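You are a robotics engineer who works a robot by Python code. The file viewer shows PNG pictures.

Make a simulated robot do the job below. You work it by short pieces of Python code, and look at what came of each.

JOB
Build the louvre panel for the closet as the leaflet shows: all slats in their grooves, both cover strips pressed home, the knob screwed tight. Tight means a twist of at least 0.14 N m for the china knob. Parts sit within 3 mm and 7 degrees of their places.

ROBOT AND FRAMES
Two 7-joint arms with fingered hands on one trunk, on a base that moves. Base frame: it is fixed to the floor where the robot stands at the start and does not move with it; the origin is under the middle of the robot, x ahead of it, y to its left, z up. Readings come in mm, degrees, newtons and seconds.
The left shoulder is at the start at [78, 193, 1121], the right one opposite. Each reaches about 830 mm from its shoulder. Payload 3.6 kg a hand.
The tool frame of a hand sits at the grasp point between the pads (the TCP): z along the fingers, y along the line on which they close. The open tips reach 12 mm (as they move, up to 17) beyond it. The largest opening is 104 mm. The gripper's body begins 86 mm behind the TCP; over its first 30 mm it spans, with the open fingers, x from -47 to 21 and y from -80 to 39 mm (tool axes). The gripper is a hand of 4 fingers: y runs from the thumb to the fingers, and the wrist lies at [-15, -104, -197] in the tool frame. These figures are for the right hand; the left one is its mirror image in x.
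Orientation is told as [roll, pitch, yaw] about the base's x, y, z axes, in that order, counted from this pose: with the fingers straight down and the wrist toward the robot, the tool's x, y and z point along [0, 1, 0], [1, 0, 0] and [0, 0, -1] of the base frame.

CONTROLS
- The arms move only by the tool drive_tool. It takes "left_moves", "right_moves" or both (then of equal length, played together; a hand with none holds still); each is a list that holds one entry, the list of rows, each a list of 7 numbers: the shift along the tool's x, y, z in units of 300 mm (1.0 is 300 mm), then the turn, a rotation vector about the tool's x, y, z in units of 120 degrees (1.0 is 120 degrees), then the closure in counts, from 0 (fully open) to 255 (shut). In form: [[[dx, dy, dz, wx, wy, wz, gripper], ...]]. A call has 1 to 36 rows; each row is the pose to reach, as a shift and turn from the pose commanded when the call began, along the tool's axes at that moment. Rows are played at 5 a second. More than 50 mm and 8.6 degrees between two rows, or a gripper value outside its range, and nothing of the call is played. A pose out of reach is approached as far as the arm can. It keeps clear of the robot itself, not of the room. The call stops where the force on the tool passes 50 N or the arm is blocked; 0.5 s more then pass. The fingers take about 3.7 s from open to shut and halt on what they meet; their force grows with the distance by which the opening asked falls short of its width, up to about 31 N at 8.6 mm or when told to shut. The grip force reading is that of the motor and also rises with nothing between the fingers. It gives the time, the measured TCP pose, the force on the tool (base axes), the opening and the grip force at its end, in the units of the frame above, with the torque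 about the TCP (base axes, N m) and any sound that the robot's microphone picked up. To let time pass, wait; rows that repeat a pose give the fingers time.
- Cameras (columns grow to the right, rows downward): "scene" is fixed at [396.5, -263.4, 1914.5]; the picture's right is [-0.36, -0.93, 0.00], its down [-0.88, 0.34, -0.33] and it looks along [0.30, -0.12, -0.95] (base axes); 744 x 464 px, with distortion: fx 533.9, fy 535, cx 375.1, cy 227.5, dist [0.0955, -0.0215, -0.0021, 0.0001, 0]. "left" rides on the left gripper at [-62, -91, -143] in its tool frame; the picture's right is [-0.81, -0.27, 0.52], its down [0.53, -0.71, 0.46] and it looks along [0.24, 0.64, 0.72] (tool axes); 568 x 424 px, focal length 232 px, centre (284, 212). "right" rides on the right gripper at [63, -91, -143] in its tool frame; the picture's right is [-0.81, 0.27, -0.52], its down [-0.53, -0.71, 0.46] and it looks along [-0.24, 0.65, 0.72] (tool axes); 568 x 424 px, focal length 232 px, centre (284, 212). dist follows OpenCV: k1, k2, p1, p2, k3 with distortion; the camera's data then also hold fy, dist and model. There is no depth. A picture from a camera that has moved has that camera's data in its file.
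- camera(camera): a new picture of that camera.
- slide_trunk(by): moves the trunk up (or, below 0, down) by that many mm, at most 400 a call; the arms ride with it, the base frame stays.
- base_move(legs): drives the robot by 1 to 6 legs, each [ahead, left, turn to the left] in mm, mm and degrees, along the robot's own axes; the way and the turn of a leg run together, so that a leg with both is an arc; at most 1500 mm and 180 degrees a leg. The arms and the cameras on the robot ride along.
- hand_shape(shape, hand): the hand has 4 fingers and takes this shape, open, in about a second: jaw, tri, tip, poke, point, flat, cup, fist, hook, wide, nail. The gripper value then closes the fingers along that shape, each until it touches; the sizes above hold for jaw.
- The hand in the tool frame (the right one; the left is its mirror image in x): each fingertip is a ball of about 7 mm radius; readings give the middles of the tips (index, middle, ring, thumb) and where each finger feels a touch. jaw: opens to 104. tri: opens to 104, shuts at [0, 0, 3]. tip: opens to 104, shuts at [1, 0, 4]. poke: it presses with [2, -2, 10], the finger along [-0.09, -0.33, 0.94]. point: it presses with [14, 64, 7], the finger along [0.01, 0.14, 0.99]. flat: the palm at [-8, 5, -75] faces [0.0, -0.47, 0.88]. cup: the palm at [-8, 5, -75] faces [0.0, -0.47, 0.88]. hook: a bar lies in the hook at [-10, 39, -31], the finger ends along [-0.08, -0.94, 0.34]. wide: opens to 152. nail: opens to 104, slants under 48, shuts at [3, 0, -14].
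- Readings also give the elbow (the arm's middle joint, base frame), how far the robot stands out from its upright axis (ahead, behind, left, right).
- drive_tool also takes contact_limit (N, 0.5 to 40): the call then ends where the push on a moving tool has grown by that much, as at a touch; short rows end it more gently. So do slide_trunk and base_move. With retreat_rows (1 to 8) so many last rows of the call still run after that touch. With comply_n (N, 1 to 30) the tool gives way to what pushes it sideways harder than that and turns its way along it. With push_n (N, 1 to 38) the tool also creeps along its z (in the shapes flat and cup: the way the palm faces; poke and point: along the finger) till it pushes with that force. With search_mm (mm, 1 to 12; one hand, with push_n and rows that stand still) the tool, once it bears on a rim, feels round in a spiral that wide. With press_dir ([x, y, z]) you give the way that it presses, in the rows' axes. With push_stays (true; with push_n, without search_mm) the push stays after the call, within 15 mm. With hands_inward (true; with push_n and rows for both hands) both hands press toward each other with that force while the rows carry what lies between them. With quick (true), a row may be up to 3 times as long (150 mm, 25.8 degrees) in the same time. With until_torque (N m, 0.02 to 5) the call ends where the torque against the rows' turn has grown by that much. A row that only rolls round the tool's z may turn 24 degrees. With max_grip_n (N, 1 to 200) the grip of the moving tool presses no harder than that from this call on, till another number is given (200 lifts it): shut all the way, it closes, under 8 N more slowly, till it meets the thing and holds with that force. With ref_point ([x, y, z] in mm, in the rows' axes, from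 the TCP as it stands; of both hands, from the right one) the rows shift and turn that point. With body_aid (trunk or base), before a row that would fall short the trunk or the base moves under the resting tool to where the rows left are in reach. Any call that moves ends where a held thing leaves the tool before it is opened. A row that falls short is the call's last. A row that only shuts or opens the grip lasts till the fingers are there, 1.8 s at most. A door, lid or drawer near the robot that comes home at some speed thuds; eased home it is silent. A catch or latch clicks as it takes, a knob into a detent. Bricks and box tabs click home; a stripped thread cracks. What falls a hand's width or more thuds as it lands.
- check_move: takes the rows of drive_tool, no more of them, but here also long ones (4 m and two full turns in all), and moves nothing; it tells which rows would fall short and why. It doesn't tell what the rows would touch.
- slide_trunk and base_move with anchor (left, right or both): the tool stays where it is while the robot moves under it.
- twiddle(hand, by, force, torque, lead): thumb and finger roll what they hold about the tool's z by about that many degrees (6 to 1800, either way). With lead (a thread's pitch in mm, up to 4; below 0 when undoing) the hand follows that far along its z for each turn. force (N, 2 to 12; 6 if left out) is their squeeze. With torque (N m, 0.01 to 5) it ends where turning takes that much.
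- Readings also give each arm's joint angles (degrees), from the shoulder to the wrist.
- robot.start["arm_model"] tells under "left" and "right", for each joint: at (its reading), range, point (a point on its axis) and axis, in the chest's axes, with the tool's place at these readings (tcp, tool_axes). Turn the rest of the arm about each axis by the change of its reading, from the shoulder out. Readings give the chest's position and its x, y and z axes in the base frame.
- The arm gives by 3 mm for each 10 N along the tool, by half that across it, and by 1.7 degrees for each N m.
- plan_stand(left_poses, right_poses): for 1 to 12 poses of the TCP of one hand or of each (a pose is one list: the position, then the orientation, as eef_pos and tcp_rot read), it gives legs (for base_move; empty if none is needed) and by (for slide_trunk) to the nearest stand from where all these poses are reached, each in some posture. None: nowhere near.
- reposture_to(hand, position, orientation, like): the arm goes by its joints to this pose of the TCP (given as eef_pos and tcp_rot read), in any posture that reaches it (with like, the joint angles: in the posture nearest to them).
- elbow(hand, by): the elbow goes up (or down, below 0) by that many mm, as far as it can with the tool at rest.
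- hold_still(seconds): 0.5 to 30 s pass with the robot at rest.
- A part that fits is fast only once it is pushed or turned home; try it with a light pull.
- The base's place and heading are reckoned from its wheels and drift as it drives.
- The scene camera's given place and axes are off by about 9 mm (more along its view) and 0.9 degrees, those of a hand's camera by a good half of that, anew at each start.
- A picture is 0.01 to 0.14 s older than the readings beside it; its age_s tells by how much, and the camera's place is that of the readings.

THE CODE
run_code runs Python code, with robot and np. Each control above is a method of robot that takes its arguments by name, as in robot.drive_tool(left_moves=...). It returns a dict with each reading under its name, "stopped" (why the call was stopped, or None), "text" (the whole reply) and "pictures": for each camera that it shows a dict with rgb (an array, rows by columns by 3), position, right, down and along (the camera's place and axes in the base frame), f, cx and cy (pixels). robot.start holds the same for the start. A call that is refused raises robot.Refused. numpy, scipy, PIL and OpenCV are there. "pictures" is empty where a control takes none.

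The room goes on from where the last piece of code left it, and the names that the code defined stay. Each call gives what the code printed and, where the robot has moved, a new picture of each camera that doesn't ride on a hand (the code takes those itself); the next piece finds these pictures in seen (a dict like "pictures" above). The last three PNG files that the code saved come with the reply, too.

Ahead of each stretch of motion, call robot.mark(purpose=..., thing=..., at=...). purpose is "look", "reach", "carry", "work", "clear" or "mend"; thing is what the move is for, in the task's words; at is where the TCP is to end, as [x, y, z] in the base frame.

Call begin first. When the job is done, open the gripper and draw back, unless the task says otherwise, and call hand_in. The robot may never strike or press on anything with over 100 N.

Request:
begin()

```text
The code runs in /workdir/runs/start0.
time: 0.0
left_eef_pos: [483.2, -42.9, 1091.7]
left_tcp_rot: [-0.1, 0.0, 0.0]
left_contact_force: [-0.4, 0.5, 0.3]
left_wrist_torque: [0.01, 0.0, 0.02]
left_width: 103.7
left_finger_force: 0.0
left_shape: jaw
left_fingertips: [[-5.9, 57.3, 3.0], [10.8, 59.4, 3.3], [28.3, 60.2, 0.1], [-0.1, -59.3, 2.8]]
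left_joint angles: [131.7, 14.3, -69.1, 105.9, -112.3, 109.0, -97.0]
left_elbow: [381.5, 245.4, 1187.0]
right_eef_pos: [345.7, -407.8, 1076.3]
right_tcp_rot: [0.1, 0.0, 0.1]
right_contact_force: [0.4, 0.3, 0.4]
right_wrist_torque: [0.01, -0.02, 0.01]
right_width: 103.7
right_finger_force: 0.1
right_shape: jaw
right_fingertips: [[6.7, 57.2, 2.9], [-11.3, 59.0, 3.8], [-28.6, 59.4, -0.3], [0.3, -58.6, 1.7]]
right_joint angles: [76.1, 133.8, -36.5, 127.0, 118.8, -48.1, 7.9]
right_elbow: [-49.8, -430.5, 1282.1]
trunk travel left (down, up): [-354.0, 182.0]
robot x, y, heading: [0.7, 1.3, -0.1]
stands out: [559.0, 272.0, 304.0, 506.0]
chest position: [60.5, -0.0, 1131.2]
chest axes: [[0.8537, 0.0, -0.5208], [0.0, 1.0, 0.0], [0.5208, 0.0, 0.8537]]
at 0 s; pictures: scene
```

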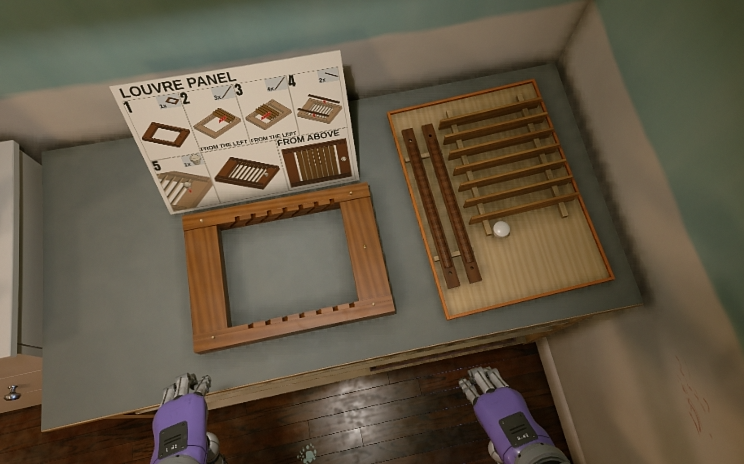

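```python
from PIL import Image
import cv2
s=robot.start
print(s.keys())
p=s['pictures']['scene']
print({k:v for k,v in p.items() if k!='rgb'})
im=Image.fromarray(p['rgb'])
im.save('s0.png')
def crop(rgb,box,sc,name):
    im=Image.fromarray(rgb).crop(box)
    im=im.resize((int(im.width*sc),int(im.height*sc)),Image.LANCZOS); im.save(name)
crop(p['rgb'],(100,40,370,220),5,'a.png')
crop(p['rgb'],(170,170,410,365),5,'b.png')
crop(p['rgb'],(380,70,630,330),4.5,'c.png')
print(s['arm_model'])
```

```text
dict_keys(['stopped', 'text', 'time', 'left_eef_pos', 'left_tcp_rot', 'left_contact_force', 'left_wrist_torque', 'left_width', 'left_finger_force', 'left_shape', 'left_fingertips', 'left_joint angles', 'left_elbow', 'right_eef_pos', 'right_tcp_rot', 'right_contact_force', 'right_wrist_torque', 'right_width', 'right_finger_force', 'right_shape', 'right_fingertips', 'right_joint angles', 'right_elbow', 'trunk travel left (down, up)', 'robot x, y, heading', 'stands out', 'chest position', 'chest axes', 'pictures', 'arm_model'])
{'position': array([ 396.5, -263.4, 1914.5]), 'right': array([-0.3557, -0.9346,  0.    ]), 'down': array([-0.8837,  0.3363, -0.3254]), 'along': array([ 0.3041, -0.1157, -0.9456]), 'f': 533.9, 'cx': 375.1, 'cy': 227.5, 'fy': 535.0, 'dist': array([ 0.0955, -0.0215, -0.0021,  0.0001,  0.    ]), 'model': 'radial', 'age_s': 0.11}
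{'left': {'at': [131.74, 14.29, -69.1, 105.88, -112.34, 109.04, -96.98], 'range': [[-66.0, 170.0], [-23.0, 147.0], [-147.0, 147.0], [2.0, 144.0], [-164.0, 164.0], [-115.0, 115.0], [-172.0, 172.0]], 'point': [[20.0, 124.6, 0.0], [20.0, 192.6, 0.0], [87.7, 215.7, 60.4], [243.7, 243.2, 213.5], [239.4, 156.4, 255.9], [188.3, -27.3, 300.4], [239.5, -27.3, 280.1]], 'axis': [[0.0, -1.0, 0.0], [-0.6658, 0.0, 0.7462], [-0.7231, -0.2468, -0.6452], [0.6876, -0.3457, -0.6385], [0.2609, 0.9383, -0.2271], [0.3653, 0.1218, 0.9229], [-0.9298, -0.0002, 0.3681]], 'slides': [False, False, False, False, False, False, False], 'tcp': [380.2, -42.3, 186.4], 'tool_axes': [[-0.0003, 1.0, -0.0002], [0.8535, 0.0003, 0.521], [0.521, -0.0001, -0.8535]]}, 'right': {'at': [76.09, 133.84, -36.54, 126.96, 118.78, -48.15, 7.91], 'range': [[-66.0, 170.0], [-23.0, 147.0], [-147.0, 147.0], [2.0, 144.0], [-164.0, 164.0], [-115.0, 115.0], [-172.0, 172.0]], 'point': [[20.0, -124.6, 0.0], [20.0, -192.6, 0.0], [-42.9, -260.1, 15.6], [-172.0, -429.7, 71.7], [-94.8, -444.1, 128.0], [79.8, -423.7, 214.3], [131.0, -423.6, 194.1]], 'axis': [[0.0, -1.0, 0.0], [-0.2403, 0.0, -0.9707], [-0.6723, -0.7213, 0.1665], [-0.4194, 0.5565, 0.7172], [0.8916, 0.1041, 0.4407], [0.0524, -0.9904, 0.1279], [0.9299, 0.0017, -0.3678]], 'slides': [False, False, False, False, False, False, False], 'tcp': [271.8, -408.4, 100.4], 'tool_axes': [[-0.0018, 1.0, 0.0], [0.8534, 0.0016, 0.5213], [0.5213, 0.001, -0.8534]]}}
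at 0 s; pictures: a.png, b.png, c.png
```

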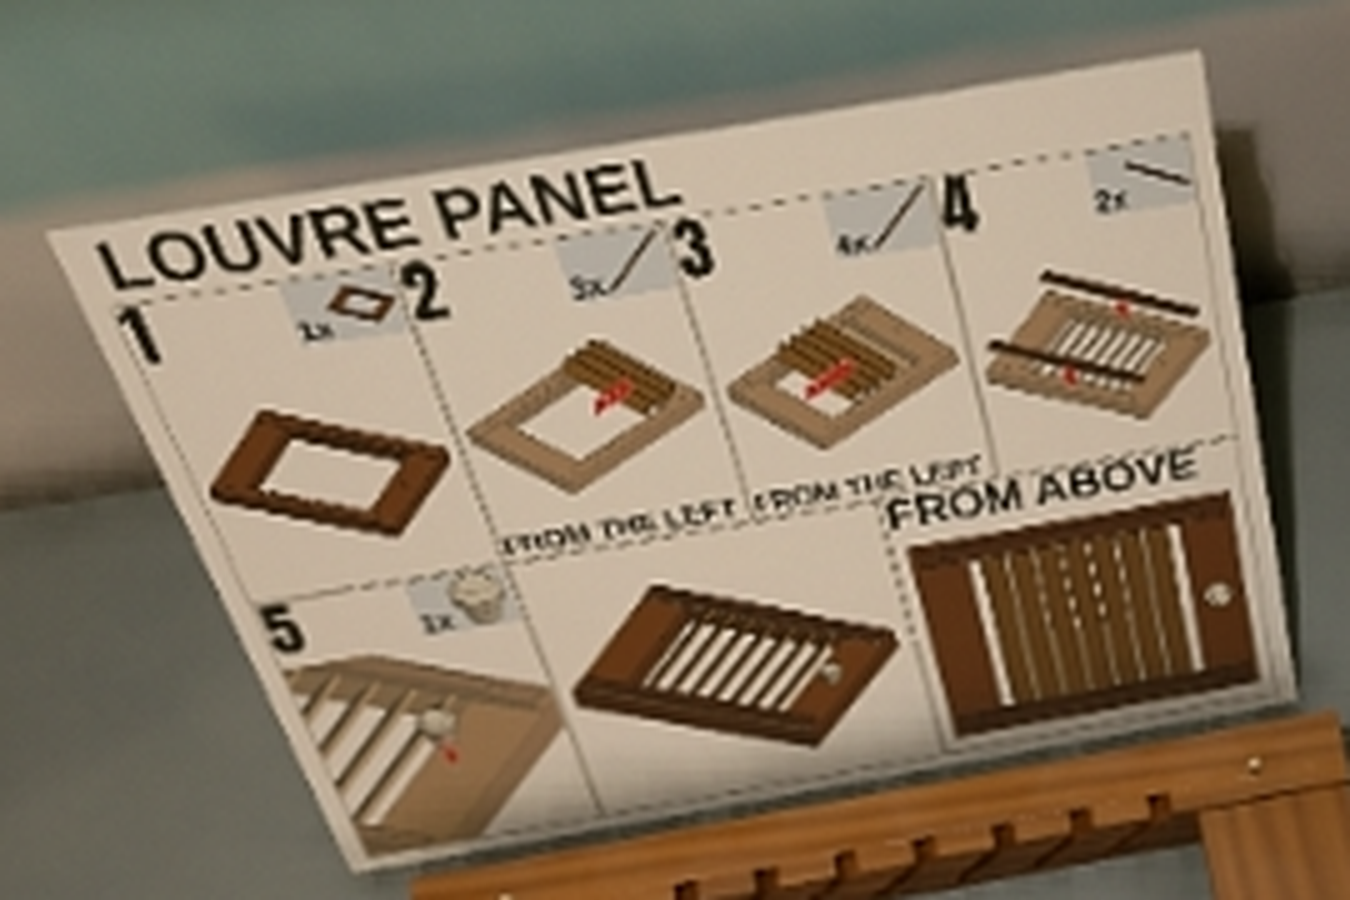

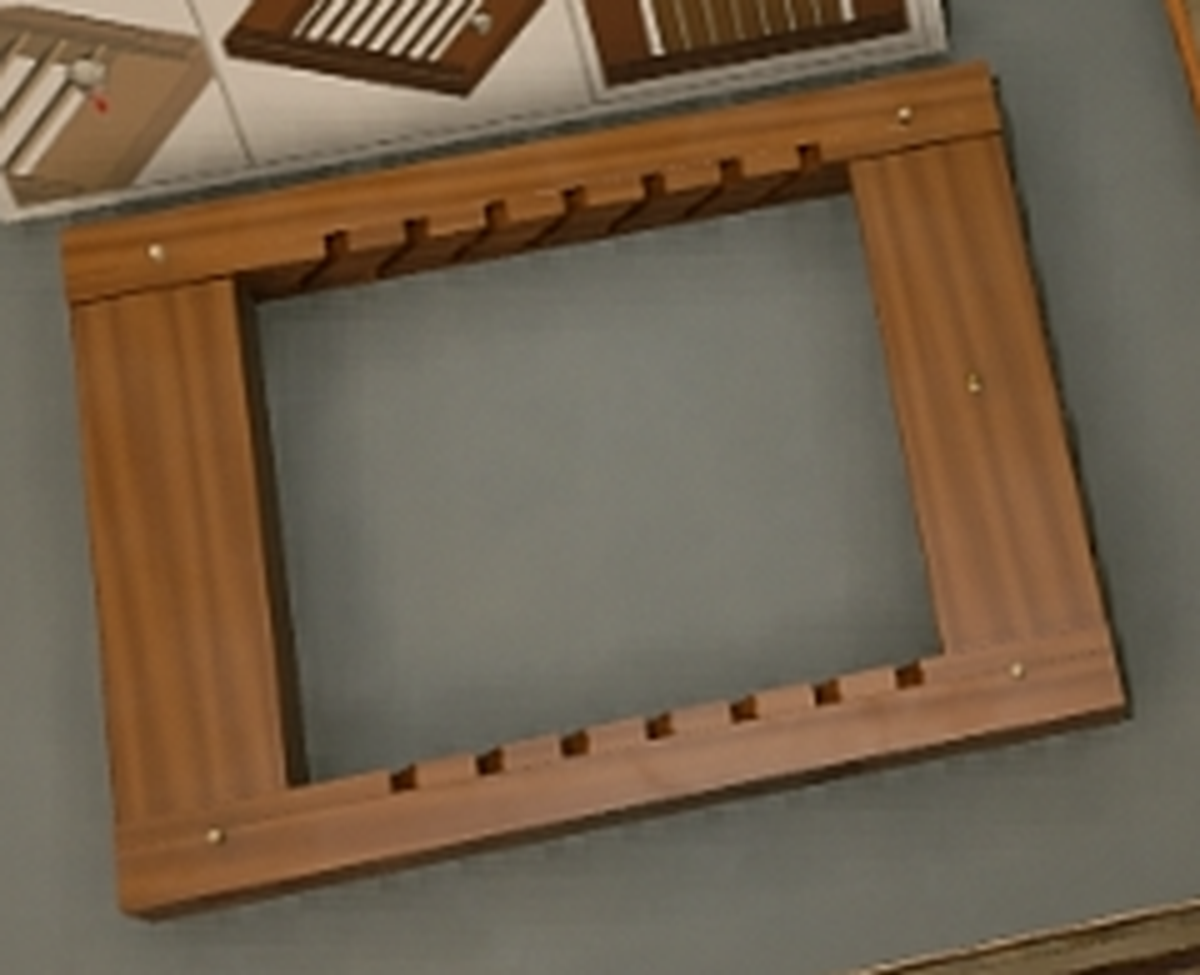

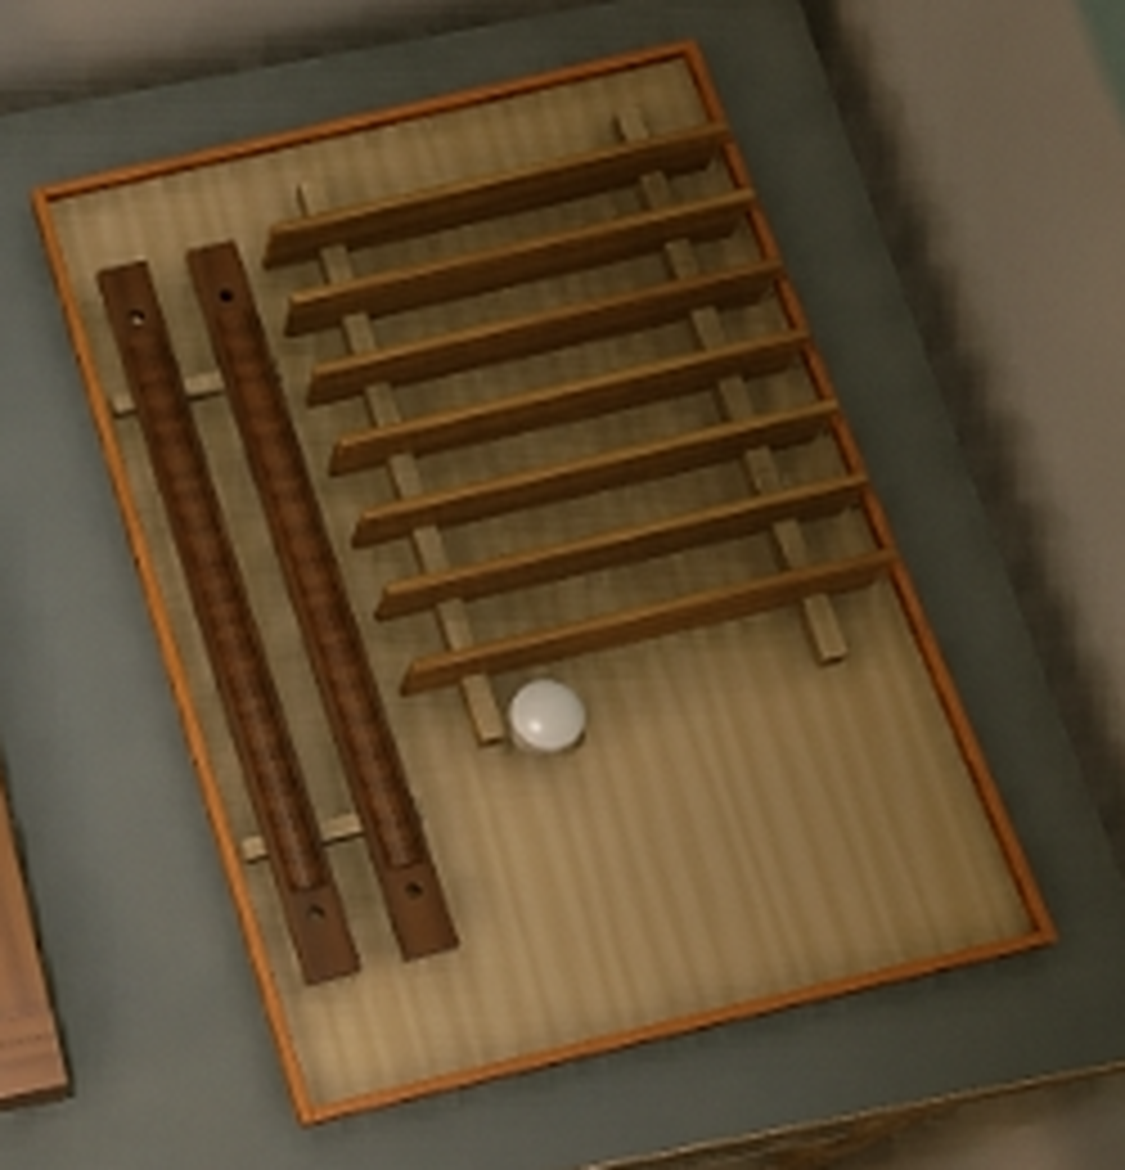

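```python
L0=robot.camera(camera='left'); R0=robot.camera(camera='right')
print(L0['text'])
for n,r in (('left',L0),('right',R0)):
    p=r['pictures'][n]
    print({k:v for k,v in p.items() if k!='rgb'})
    crop(p['rgb'],(0,0,568,424),2,n+'.png')
```

```text
taken
{'position': array([ 391.3, -104.3, 1236.9]), 'right': array([-0.273 , -0.8107, -0.5178]), 'down': array([-0.7138,  0.5316, -0.4559]), 'along': array([ 0.6449,  0.2452, -0.7239]), 'f': 232.1, 'cx': 284.0, 'cy': 212.0, 'age_s': 0.1}
{'position': array([ 253.6, -346.9, 1219.9]), 'right': array([ 0.2748, -0.8106,  0.5171]), 'down': array([-0.7124, -0.5329, -0.4568]), 'along': array([ 0.6458, -0.2427, -0.7239]), 'f': 232.1, 'cx': 284.0, 'cy': 212.0, 'age_s': 0.098}
at 0 s; pictures: left.png, right.png
```

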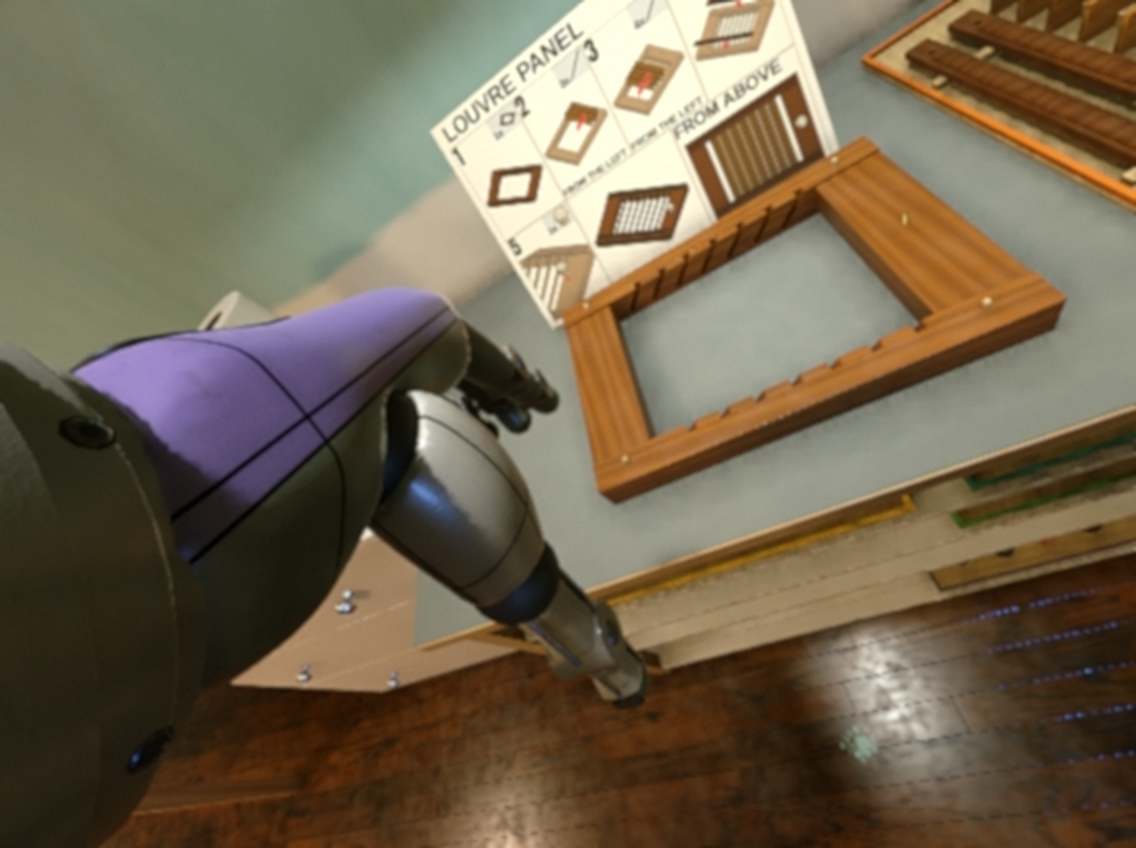

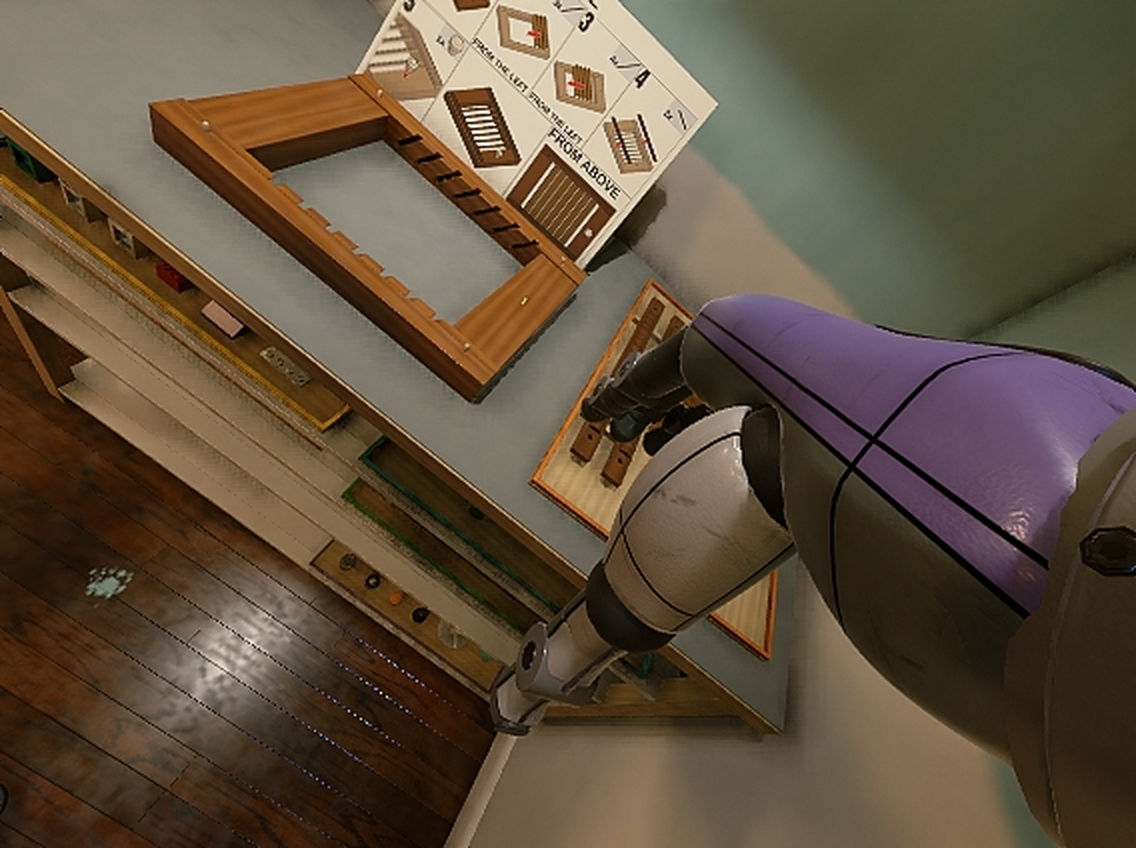

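```python
from PIL import ImageDraw
def avg(cam,n=6):
    ps=[robot.camera(camera=cam)['pictures'][cam] for _ in range(n)]
    p=dict(ps[0]); p['rgb']=np.clip(np.mean([q['rgb'].astype(float) for q in ps],0)+.5,0,255).astype(np.uint8)
    return p
S0=avg('scene',8); PL0=avg('left',4); PR0=avg('right',4)
def zoom(p,box,sc,name,pts=None,gain=1.0,step=10,lines=None):
    rgb=p['rgb'] if isinstance(p,dict) else p
    rgb=np.clip(rgb.astype(float)*gain,0,255).astype(np.uint8)
    im=Image.fromarray(rgb).crop(box)
    im=im.resize((int(im.width*sc),int(im.height*sc)),Image.BICUBIC)
    d=ImageDraw.Draw(im)
    x0,y0,x1,y1=box
    # pixel-index coordinates: pixel centre u is at (u-x0+0.5)*sc
    for u in range((x0//step+1)*step,x1,step):
        X=(u-x0+.5)*sc; d.line([X,0,X,6],fill='yellow'); d.text((X+2,6),str(u),fill='yellow')
    for v in range((y0//step+1)*step,y1,step):
        Y=(v-y0+.5)*sc; d.line([0,Y,6,Y],fill='yellow'); d.text((8,Y-5),str(v),fill='yellow')
    if pts is not None:
        for u,v in pts:
            X=(u-x0+.5)*sc;Y=(v-y0+.5)*sc
            d.ellipse([X-2,Y-2,X+2,Y+2],outline='cyan')
    if lines is not None:
        for ln in lines:
            d.line([((u-x0+.5)*sc,(v-y0+.5)*sc) for u,v in ln],fill='cyan')
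    im.save(name)
zoom(S0,(175,175,405,360),6,'a.png')
zoom(PL0,(270,60,545,260),5,'b.png')
zoom(PR0,(65,25,305,210),6,'c.png')
print(robot.camera(camera='scene').keys())
```

```text
dict_keys(['stopped', 'text', 'taken', 'pictures'])
at 0 s; pictures: a.png, b.png, c.png
```

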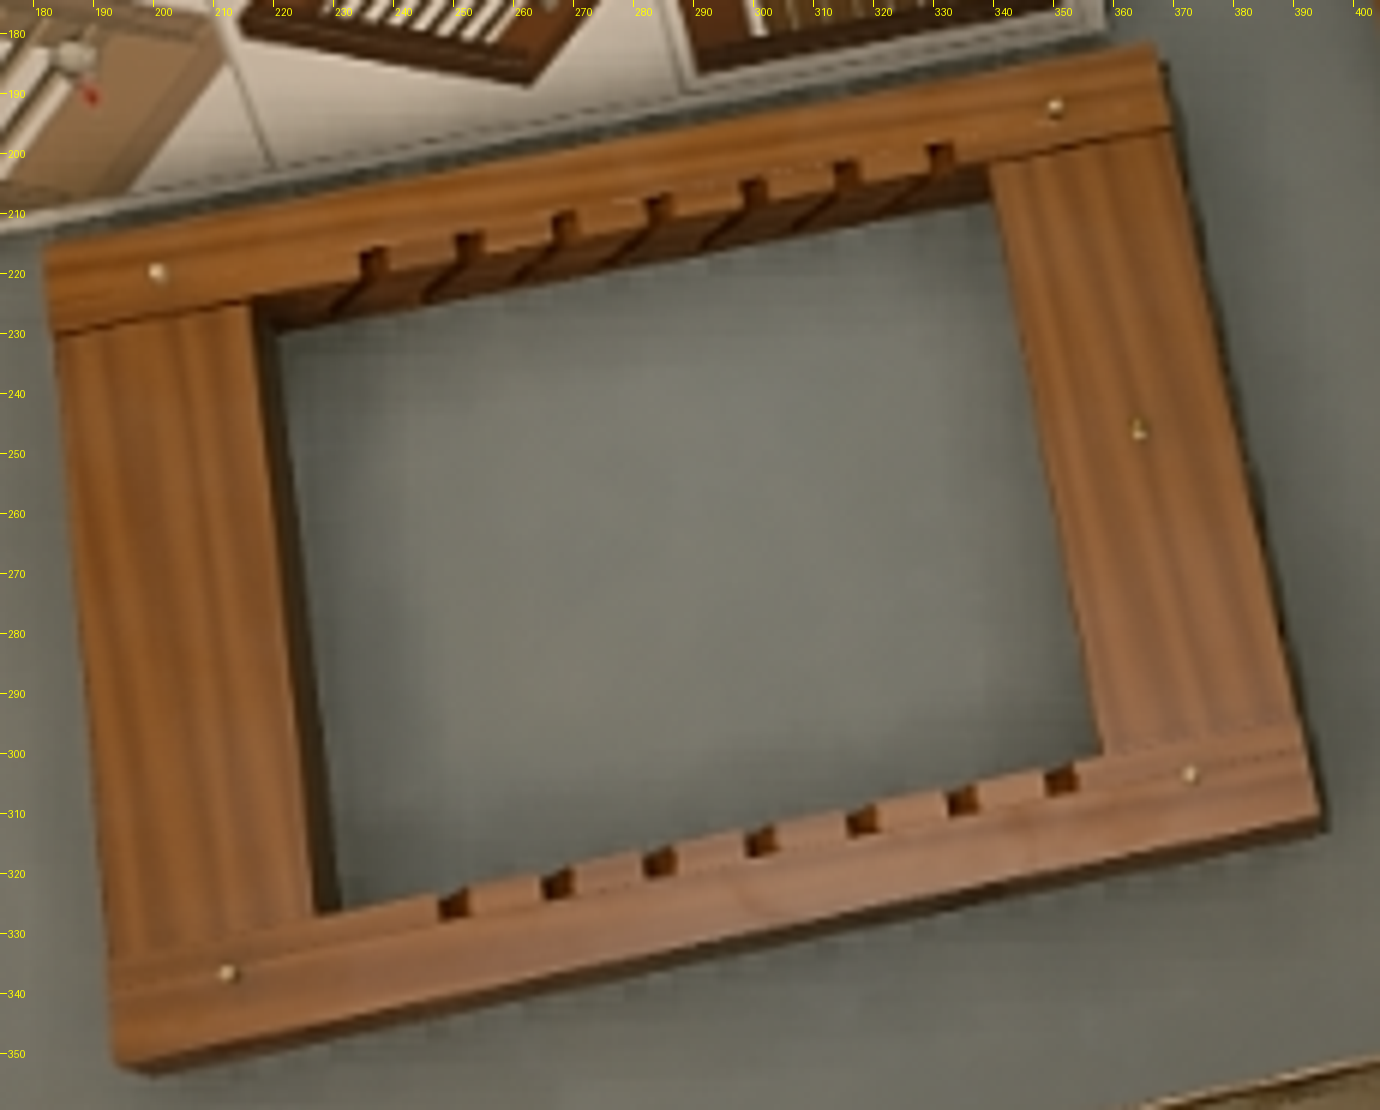

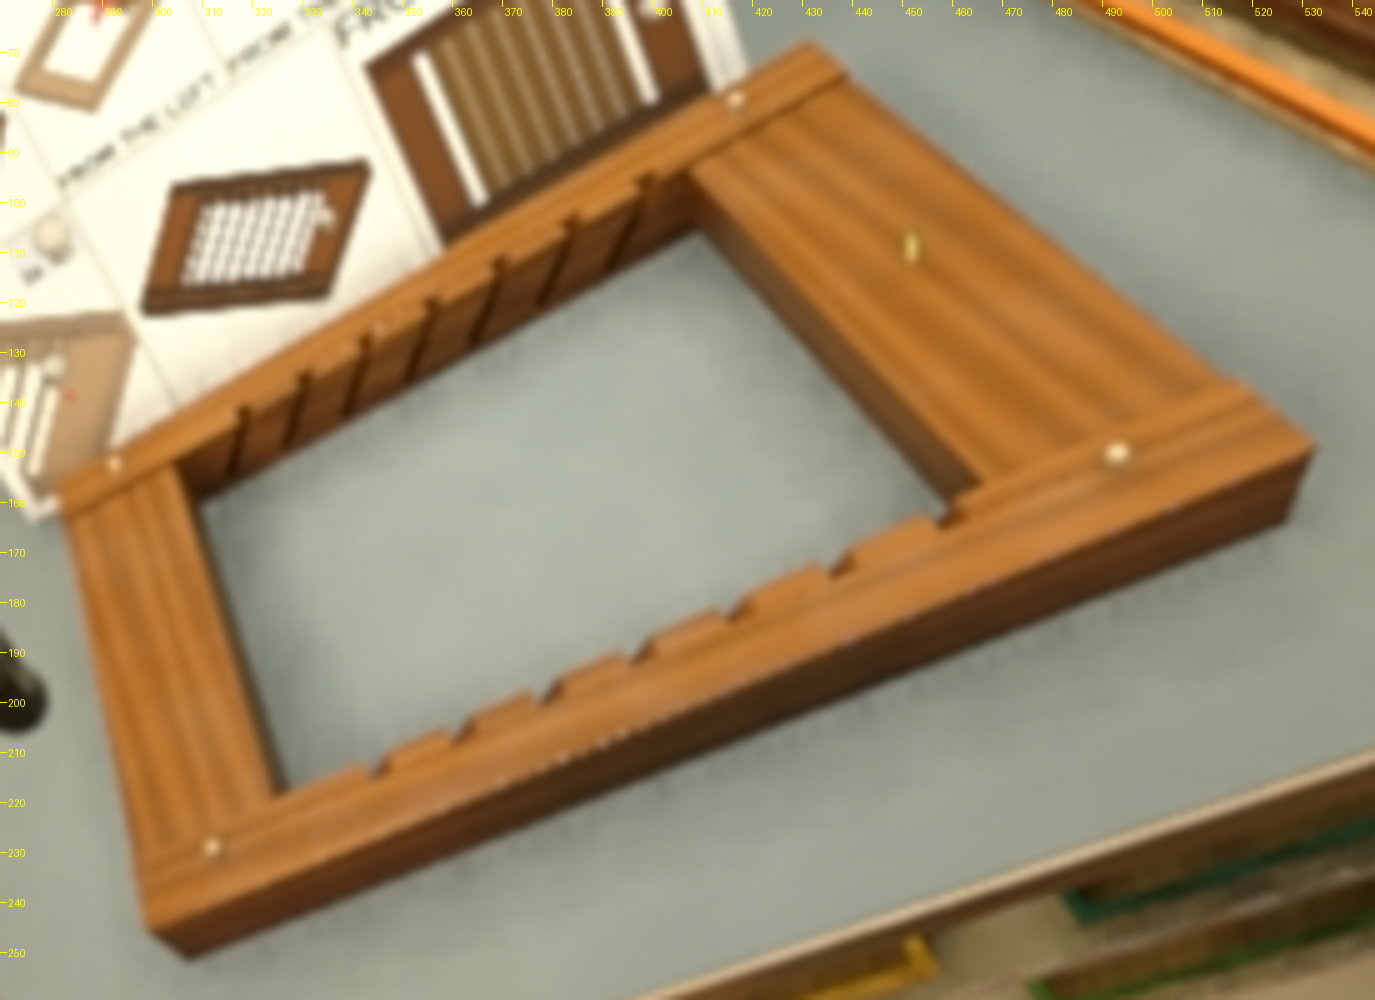

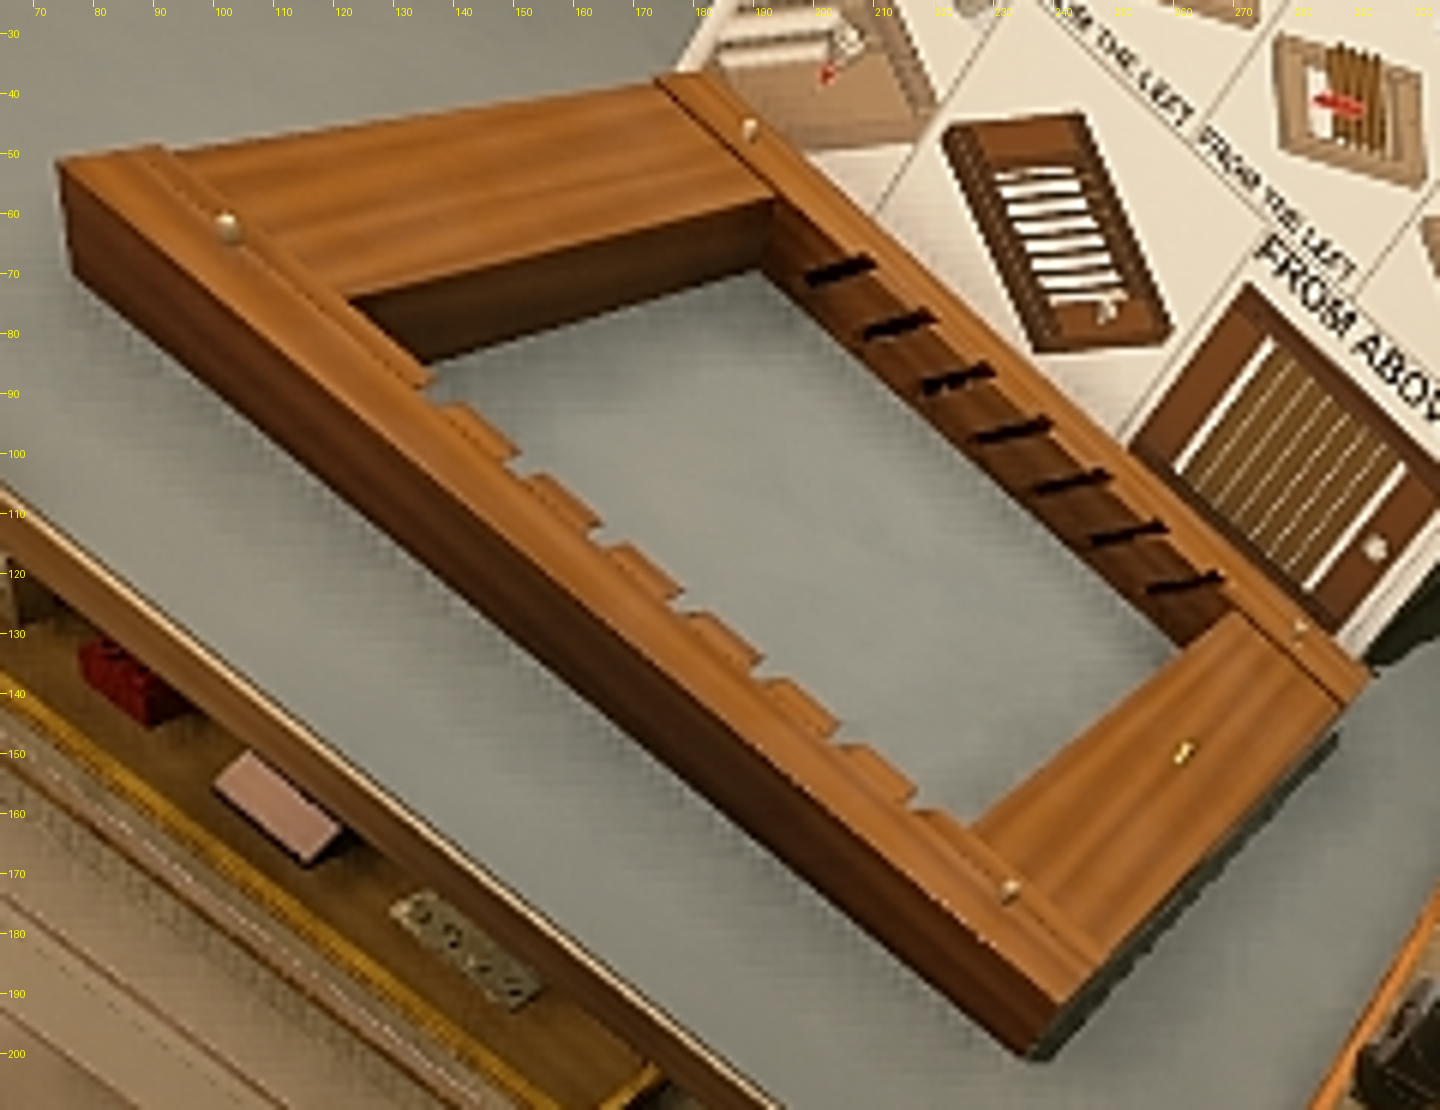

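```python
from scipy.spatial.transform import Rotation as Rot
from scipy.optimize import least_squares
np.set_printoptions(precision=2,suppress=True,linewidth=150)
def camR(p):
    R=np.array([p['right'],p['down'],p['along']],float).T
    u,_,vt=np.linalg.svd(R); return u@vt
def KD(p):
    return np.array([[p['f'],0,p['cx']],[0,p.get('fy',p['f']),p['cy']],[0,0,1.]]),np.array(p.get('dist',np.zeros(5)),float)
def proj(p,X):
    X=np.atleast_2d(np.array(X,float)); K,D=KD(p)
    Xc=(X-p['position'])@camR(p)
    x=Xc[:,0]/Xc[:,2];y=Xc[:,1]/Xc[:,2];r2=x*x+y*y
    k=1+D[0]*r2+D[1]*r2*r2+D[4]*r2**3
    xd=x*k+2*D[2]*x*y+D[3]*(r2+2*x*x); yd=y*k+D[2]*(r2+2*y*y)+2*D[3]*x*y
    return np.c_[K[0,0]*xd+K[0,2],K[1,1]*yd+K[1,2]]
def ray(p,uv):
    K,D=KD(p)
    n=cv2.undistortPoints(np.array(uv,float).reshape(1,1,2),K,D).ravel()
    d=camR(p)@np.array([n[0],n[1],1]); return d/np.linalg.norm(d)
def onz(p,uv,z):
    d=ray(p,uv); o=np.array(p['position'],float); return o+d*(z-o[2])/d[2]
def tri(obs):
    A=np.zeros((3,3));b=np.zeros(3)
    for p,uv in obs:
        d=ray(p,uv);M=np.eye(3)-np.outer(d,d);A+=M;b+=M@p['position']
    X=np.linalg.solve(A,b)
    return X,[np.round(proj(p,X)[0]-uv,1) for p,uv in obs]
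def unz(d,x0,y0,sc): return {k:np.array([v[0]/sc+x0-.5,v[1]/sc+y0-.5]) for k,v in d.items()}
oS=unz(dict(pFL=(157,272),pFR=(1055,106),pNL=(228,973),pNR=(1191,774),stud=(1139,430),FL=(44,245),FR=(1155,42),NL=(115,1062),NR=(1320,813),iNL=(314,916),iNR=(1104,755),iFL=(250,296),iFR=(989,163),NLb=(150,1076),iFLb=(277,333)),175,175,6)
oL=unz(dict(pFL=(114,463),pFR=(736,99),pNL=(212,847),pNR=(1117,453),stud=(912,247),FL=(57,488),FR=(810,38),NL=(146,928),NR=(1317,445),NLb=(188,962),NRb=(1287,520),iFRb=(695,229)),270,60,5)
oR=unz(dict(pFL=(750,128),pFR=(1300,630),pNL=(228,227),pNR=(1010,890),stud=(1184,752),FL=(706,72),FR=(1371,676),NL=(56,161),NR=(1061,1003),NLb=(73,275),NRb=(1027,1056),iFLb=(762,269)),65,25,6)
for k in oS:
    ob=[(p,o[k]) for p,o in ((S0,oS),(PL0,oL),(PR0,oR)) if k in o]
    if len(ob)>1: print(k,*tri(ob))
zoom(S0,(385,75,620,325),5.5,'a.png',gain=1.4)
zoom(PL0,(420,0,568,110),8,'b.png',gain=1.3)
zoom(PR0,(255,130,400,340),6,'c.png',gain=1.3)
```

```text
pFL [885.75 -59.18 854.48] [array([-0. , -1.4]), array([1.8, 0.8]), array([-1.1, -1.9])]
pFR [ 836.9  -371.43  852.2 ] [array([-1.1, -1.8]), array([3.7, 0.6]), array([-0.7, -1.4])]
pNL [644.94 -20.22 855.9 ] [array([ 0.1, -2.7]), array([2.3, 1.9]), array([-2. , -2.6])]
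pNR [ 595.56 -331.74  852.66] [array([-1.3, -2.8]), array([5.8, 1.9]), array([-0.8, -1.2])]
stud [ 713.75 -356.63  850.88] [array([-1.6, -2.2]), array([4.7, 0.4]), array([-1. , -0.9])]
FL [912.63 -23.55 845.58] [array([ 0. , -1.1]), array([1.2, 0.1]), array([-1.3, -1.3])]
FR [ 849.78 -413.19  846.57] [array([-1.6, -1.6]), array([3.7, 0.1]), array([-0.5, -0.8])]
NL [631.56  20.79 850.9 ] [array([ 0.4, -2.7]), array([1.7, 2.3]), array([-1.6, -2.5])]
NR [ 569.43 -367.34  846.25] [array([-1.7, -2.8]), array([6.7, 1.6]), array([-0.8, -0.7])]
NLb [631.83  21.68 811.3 ] [array([ 0.5, -2.8]), array([1.6, 2.1]), array([-1.9, -2.2])]
iFLb [866.35 -86.74 810.6 ] [array([ 1.2, -1. ]), array([-1.3, -0.6])]
at 0 s; pictures: a.png, b.png, c.png
```

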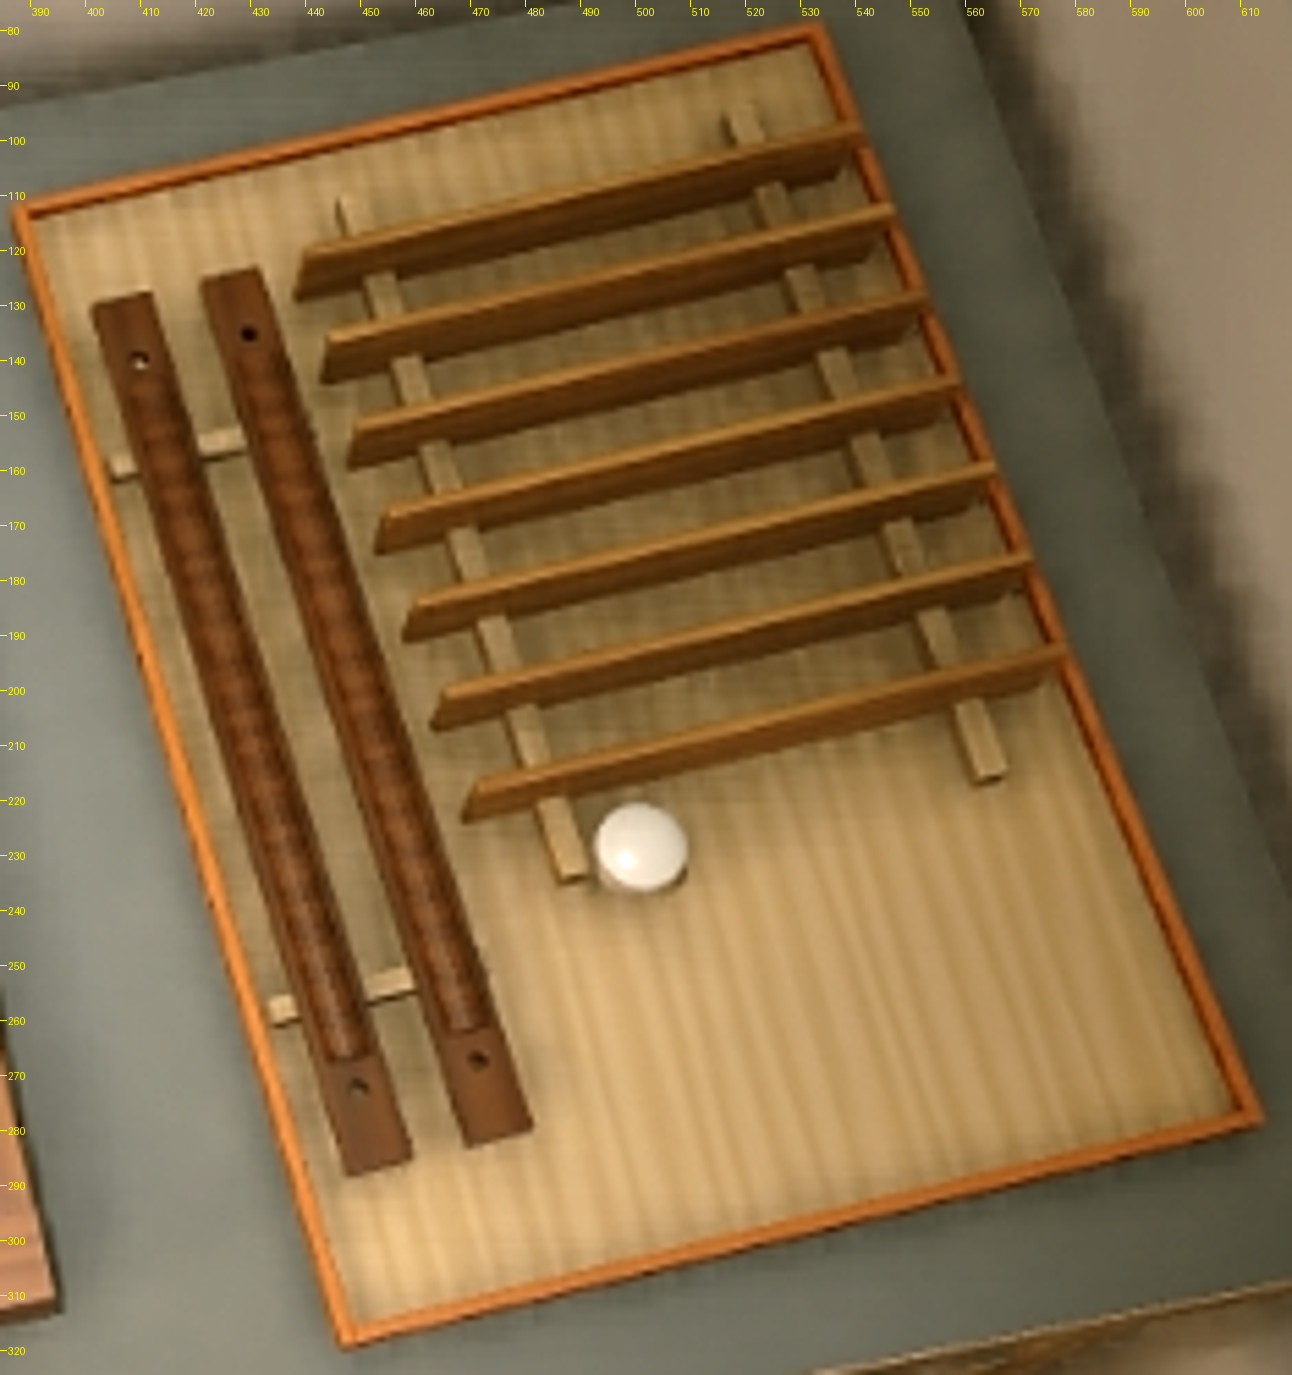

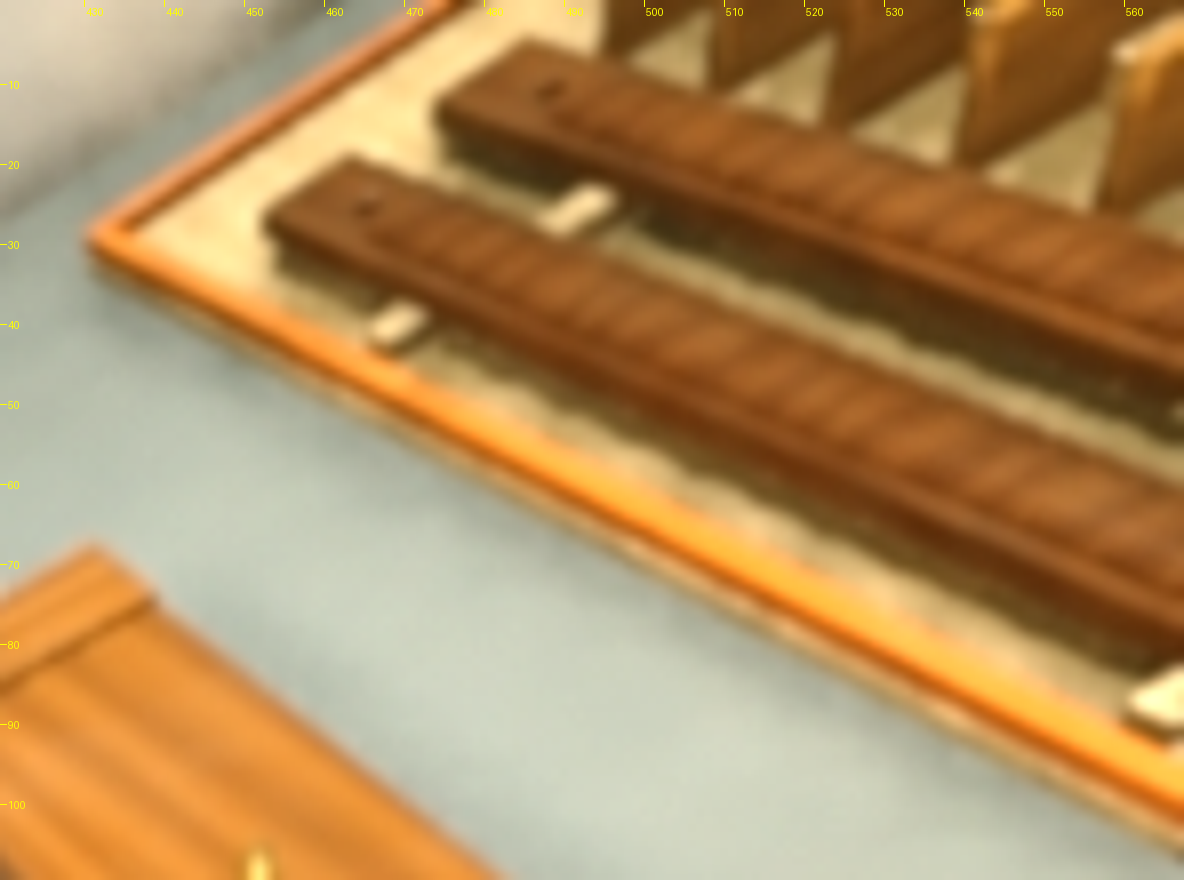

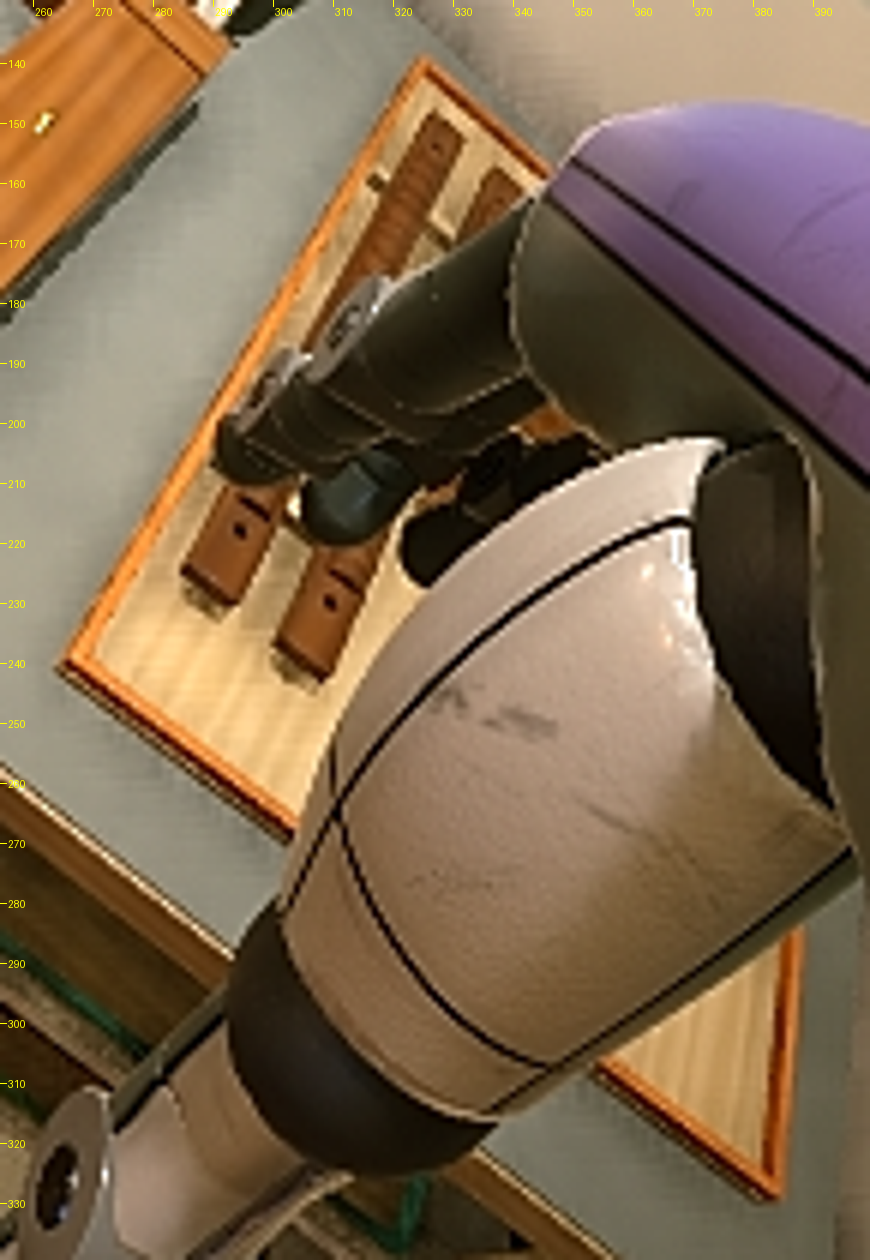

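```python
oS.update(unz(dict(tFL=(12,207),tNL=(342,1347),tNR=(1264,1119),h1F=(140,360),h2F=(249,333),h1N=(358,1087),h2N=(479,1059),s1FL=(92,304),s1FR=(151,291),s2FL=(201,279),s2FR=(260,266)),385,75,5.5))
oL.update(unz(dict(tFL=(84,234),h1F=(367,209),h2F=(549,91),s1FL=(263,207),s1FR=(350,154),s2FL=(434,96),s2FR=(526,38)),420,0,8))
oR.update(unz(dict(tFL=(421,56),tNL=(57,660),tNR=(783,1199),h1F=(436,147),h1N=(240,529),h2N=(330,602)),255,130,6))
def pert(p,d):
    q=dict(p); R=camR(p)@Rot.from_rotvec(np.radians(d[3:6])).as_matrix()
    q['position']=np.array(p['position'])+camR(p)@d[:3]; q['right'],q['down'],q['along']=R.T; return q
keys=[k for k in set(oS)|set(oL)|set(oR) if (k in oS)+(k in oL)+(k in oR)>1]; keys.sort()
cams=[(S0,oS),(PL0,oL),(PR0,oR)]
X0=np.array([tri([(p,o[k]) for p,o in cams if k in o])[0] for k in keys])
def res(x):
    X=dict(zip(keys,x[18:].reshape(-1,3))); r=[]
    for i,(p,o) in enumerate(cams):
        d=x[6*i:6*i+6]; q=pert(p,d)
        ks=[k for k in keys if k in o]
        r+=list(((proj(q,[X[k] for k in ks])-np.array([o[k] for k in ks]))/0.35).ravel())
        s=1 if i==0 else .55
        r+=list(d/(s*np.array([5,5,8,.55,.55,.55])))
    for g in (['pFL','pFR','pNL','pNR'],['FL','FR','NL','NR'],['NLb','NRb','iFLb'],['tFL','tNL','tNR'],['h1F','h2F','h1N','h2N']):
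        z=np.array([X[k][2] for k in g]); r+=list((z-z.mean())/.1)
    return np.array(r)
sol=least_squares(res,np.r_[np.zeros(18),X0.ravel()],loss='soft_l1')
print(sol.x[:18].reshape(3,6),np.std(sol.fun))
XB=dict(zip(keys,sol.x[18:].reshape(-1,3)))
for k in keys: print(k,XB[k])
Sc,Lc,Rc=[pert(cams[i][0],sol.x[6*i:6*i+6]) for i in range(3)]
zoom(S0,(185,65,350,160),8,'a.png')
zoom(PR0,(230,0,350,100),10,'b.png')
zoom(PR0,(185,50,280,140),12,'c.png',gain=2)
```

```text
[[-4.01 -1.88  1.38  0.46 -0.    0.01]
 [ 0.31  0.9  -3.78  0.02  0.06  0.16]
 [ 0.52  0.06  2.02  0.32 -0.04  0.1 ]] 0.5654313906423261
FL [923.47 -21.81 843.17]
FR [ 859.05 -415.7   843.17]
NL [640.42  25.19 843.18]
NLb [639.85  24.93 805.18]
NR [ 574.78 -368.84  843.18]
NRb [ 575.71 -369.95  805.19]
h1F [ 928.31 -545.83  826.83]
h1N [ 610.82 -507.37  826.83]
h2F [ 923.32 -593.21  826.83]
h2N [ 604.62 -554.61  826.83]
iFLb [880.59 -82.9  805.19]
pFL [897.9  -57.01 849.17]
pFR [ 845.99 -373.24  849.17]
pNL [653.79 -17.27 849.17]
pNR [ 601.6  -333.14  849.17]
s1FL [ 958.67 -537.58  827.63]
s1FR [ 957.16 -563.24  825.04]
s2FL [ 953.56 -584.69  826.9 ]
s2FR [ 951.7  -610.31  825.03]
stud [ 721.76 -358.44  846.52]
tFL [1021.16 -525.69  814.98]
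tNL [ 523.16 -463.99  814.97]
tNR [ 481.69 -823.14  814.98]
at 0 s; pictures: a.png, b.png, c.png
```

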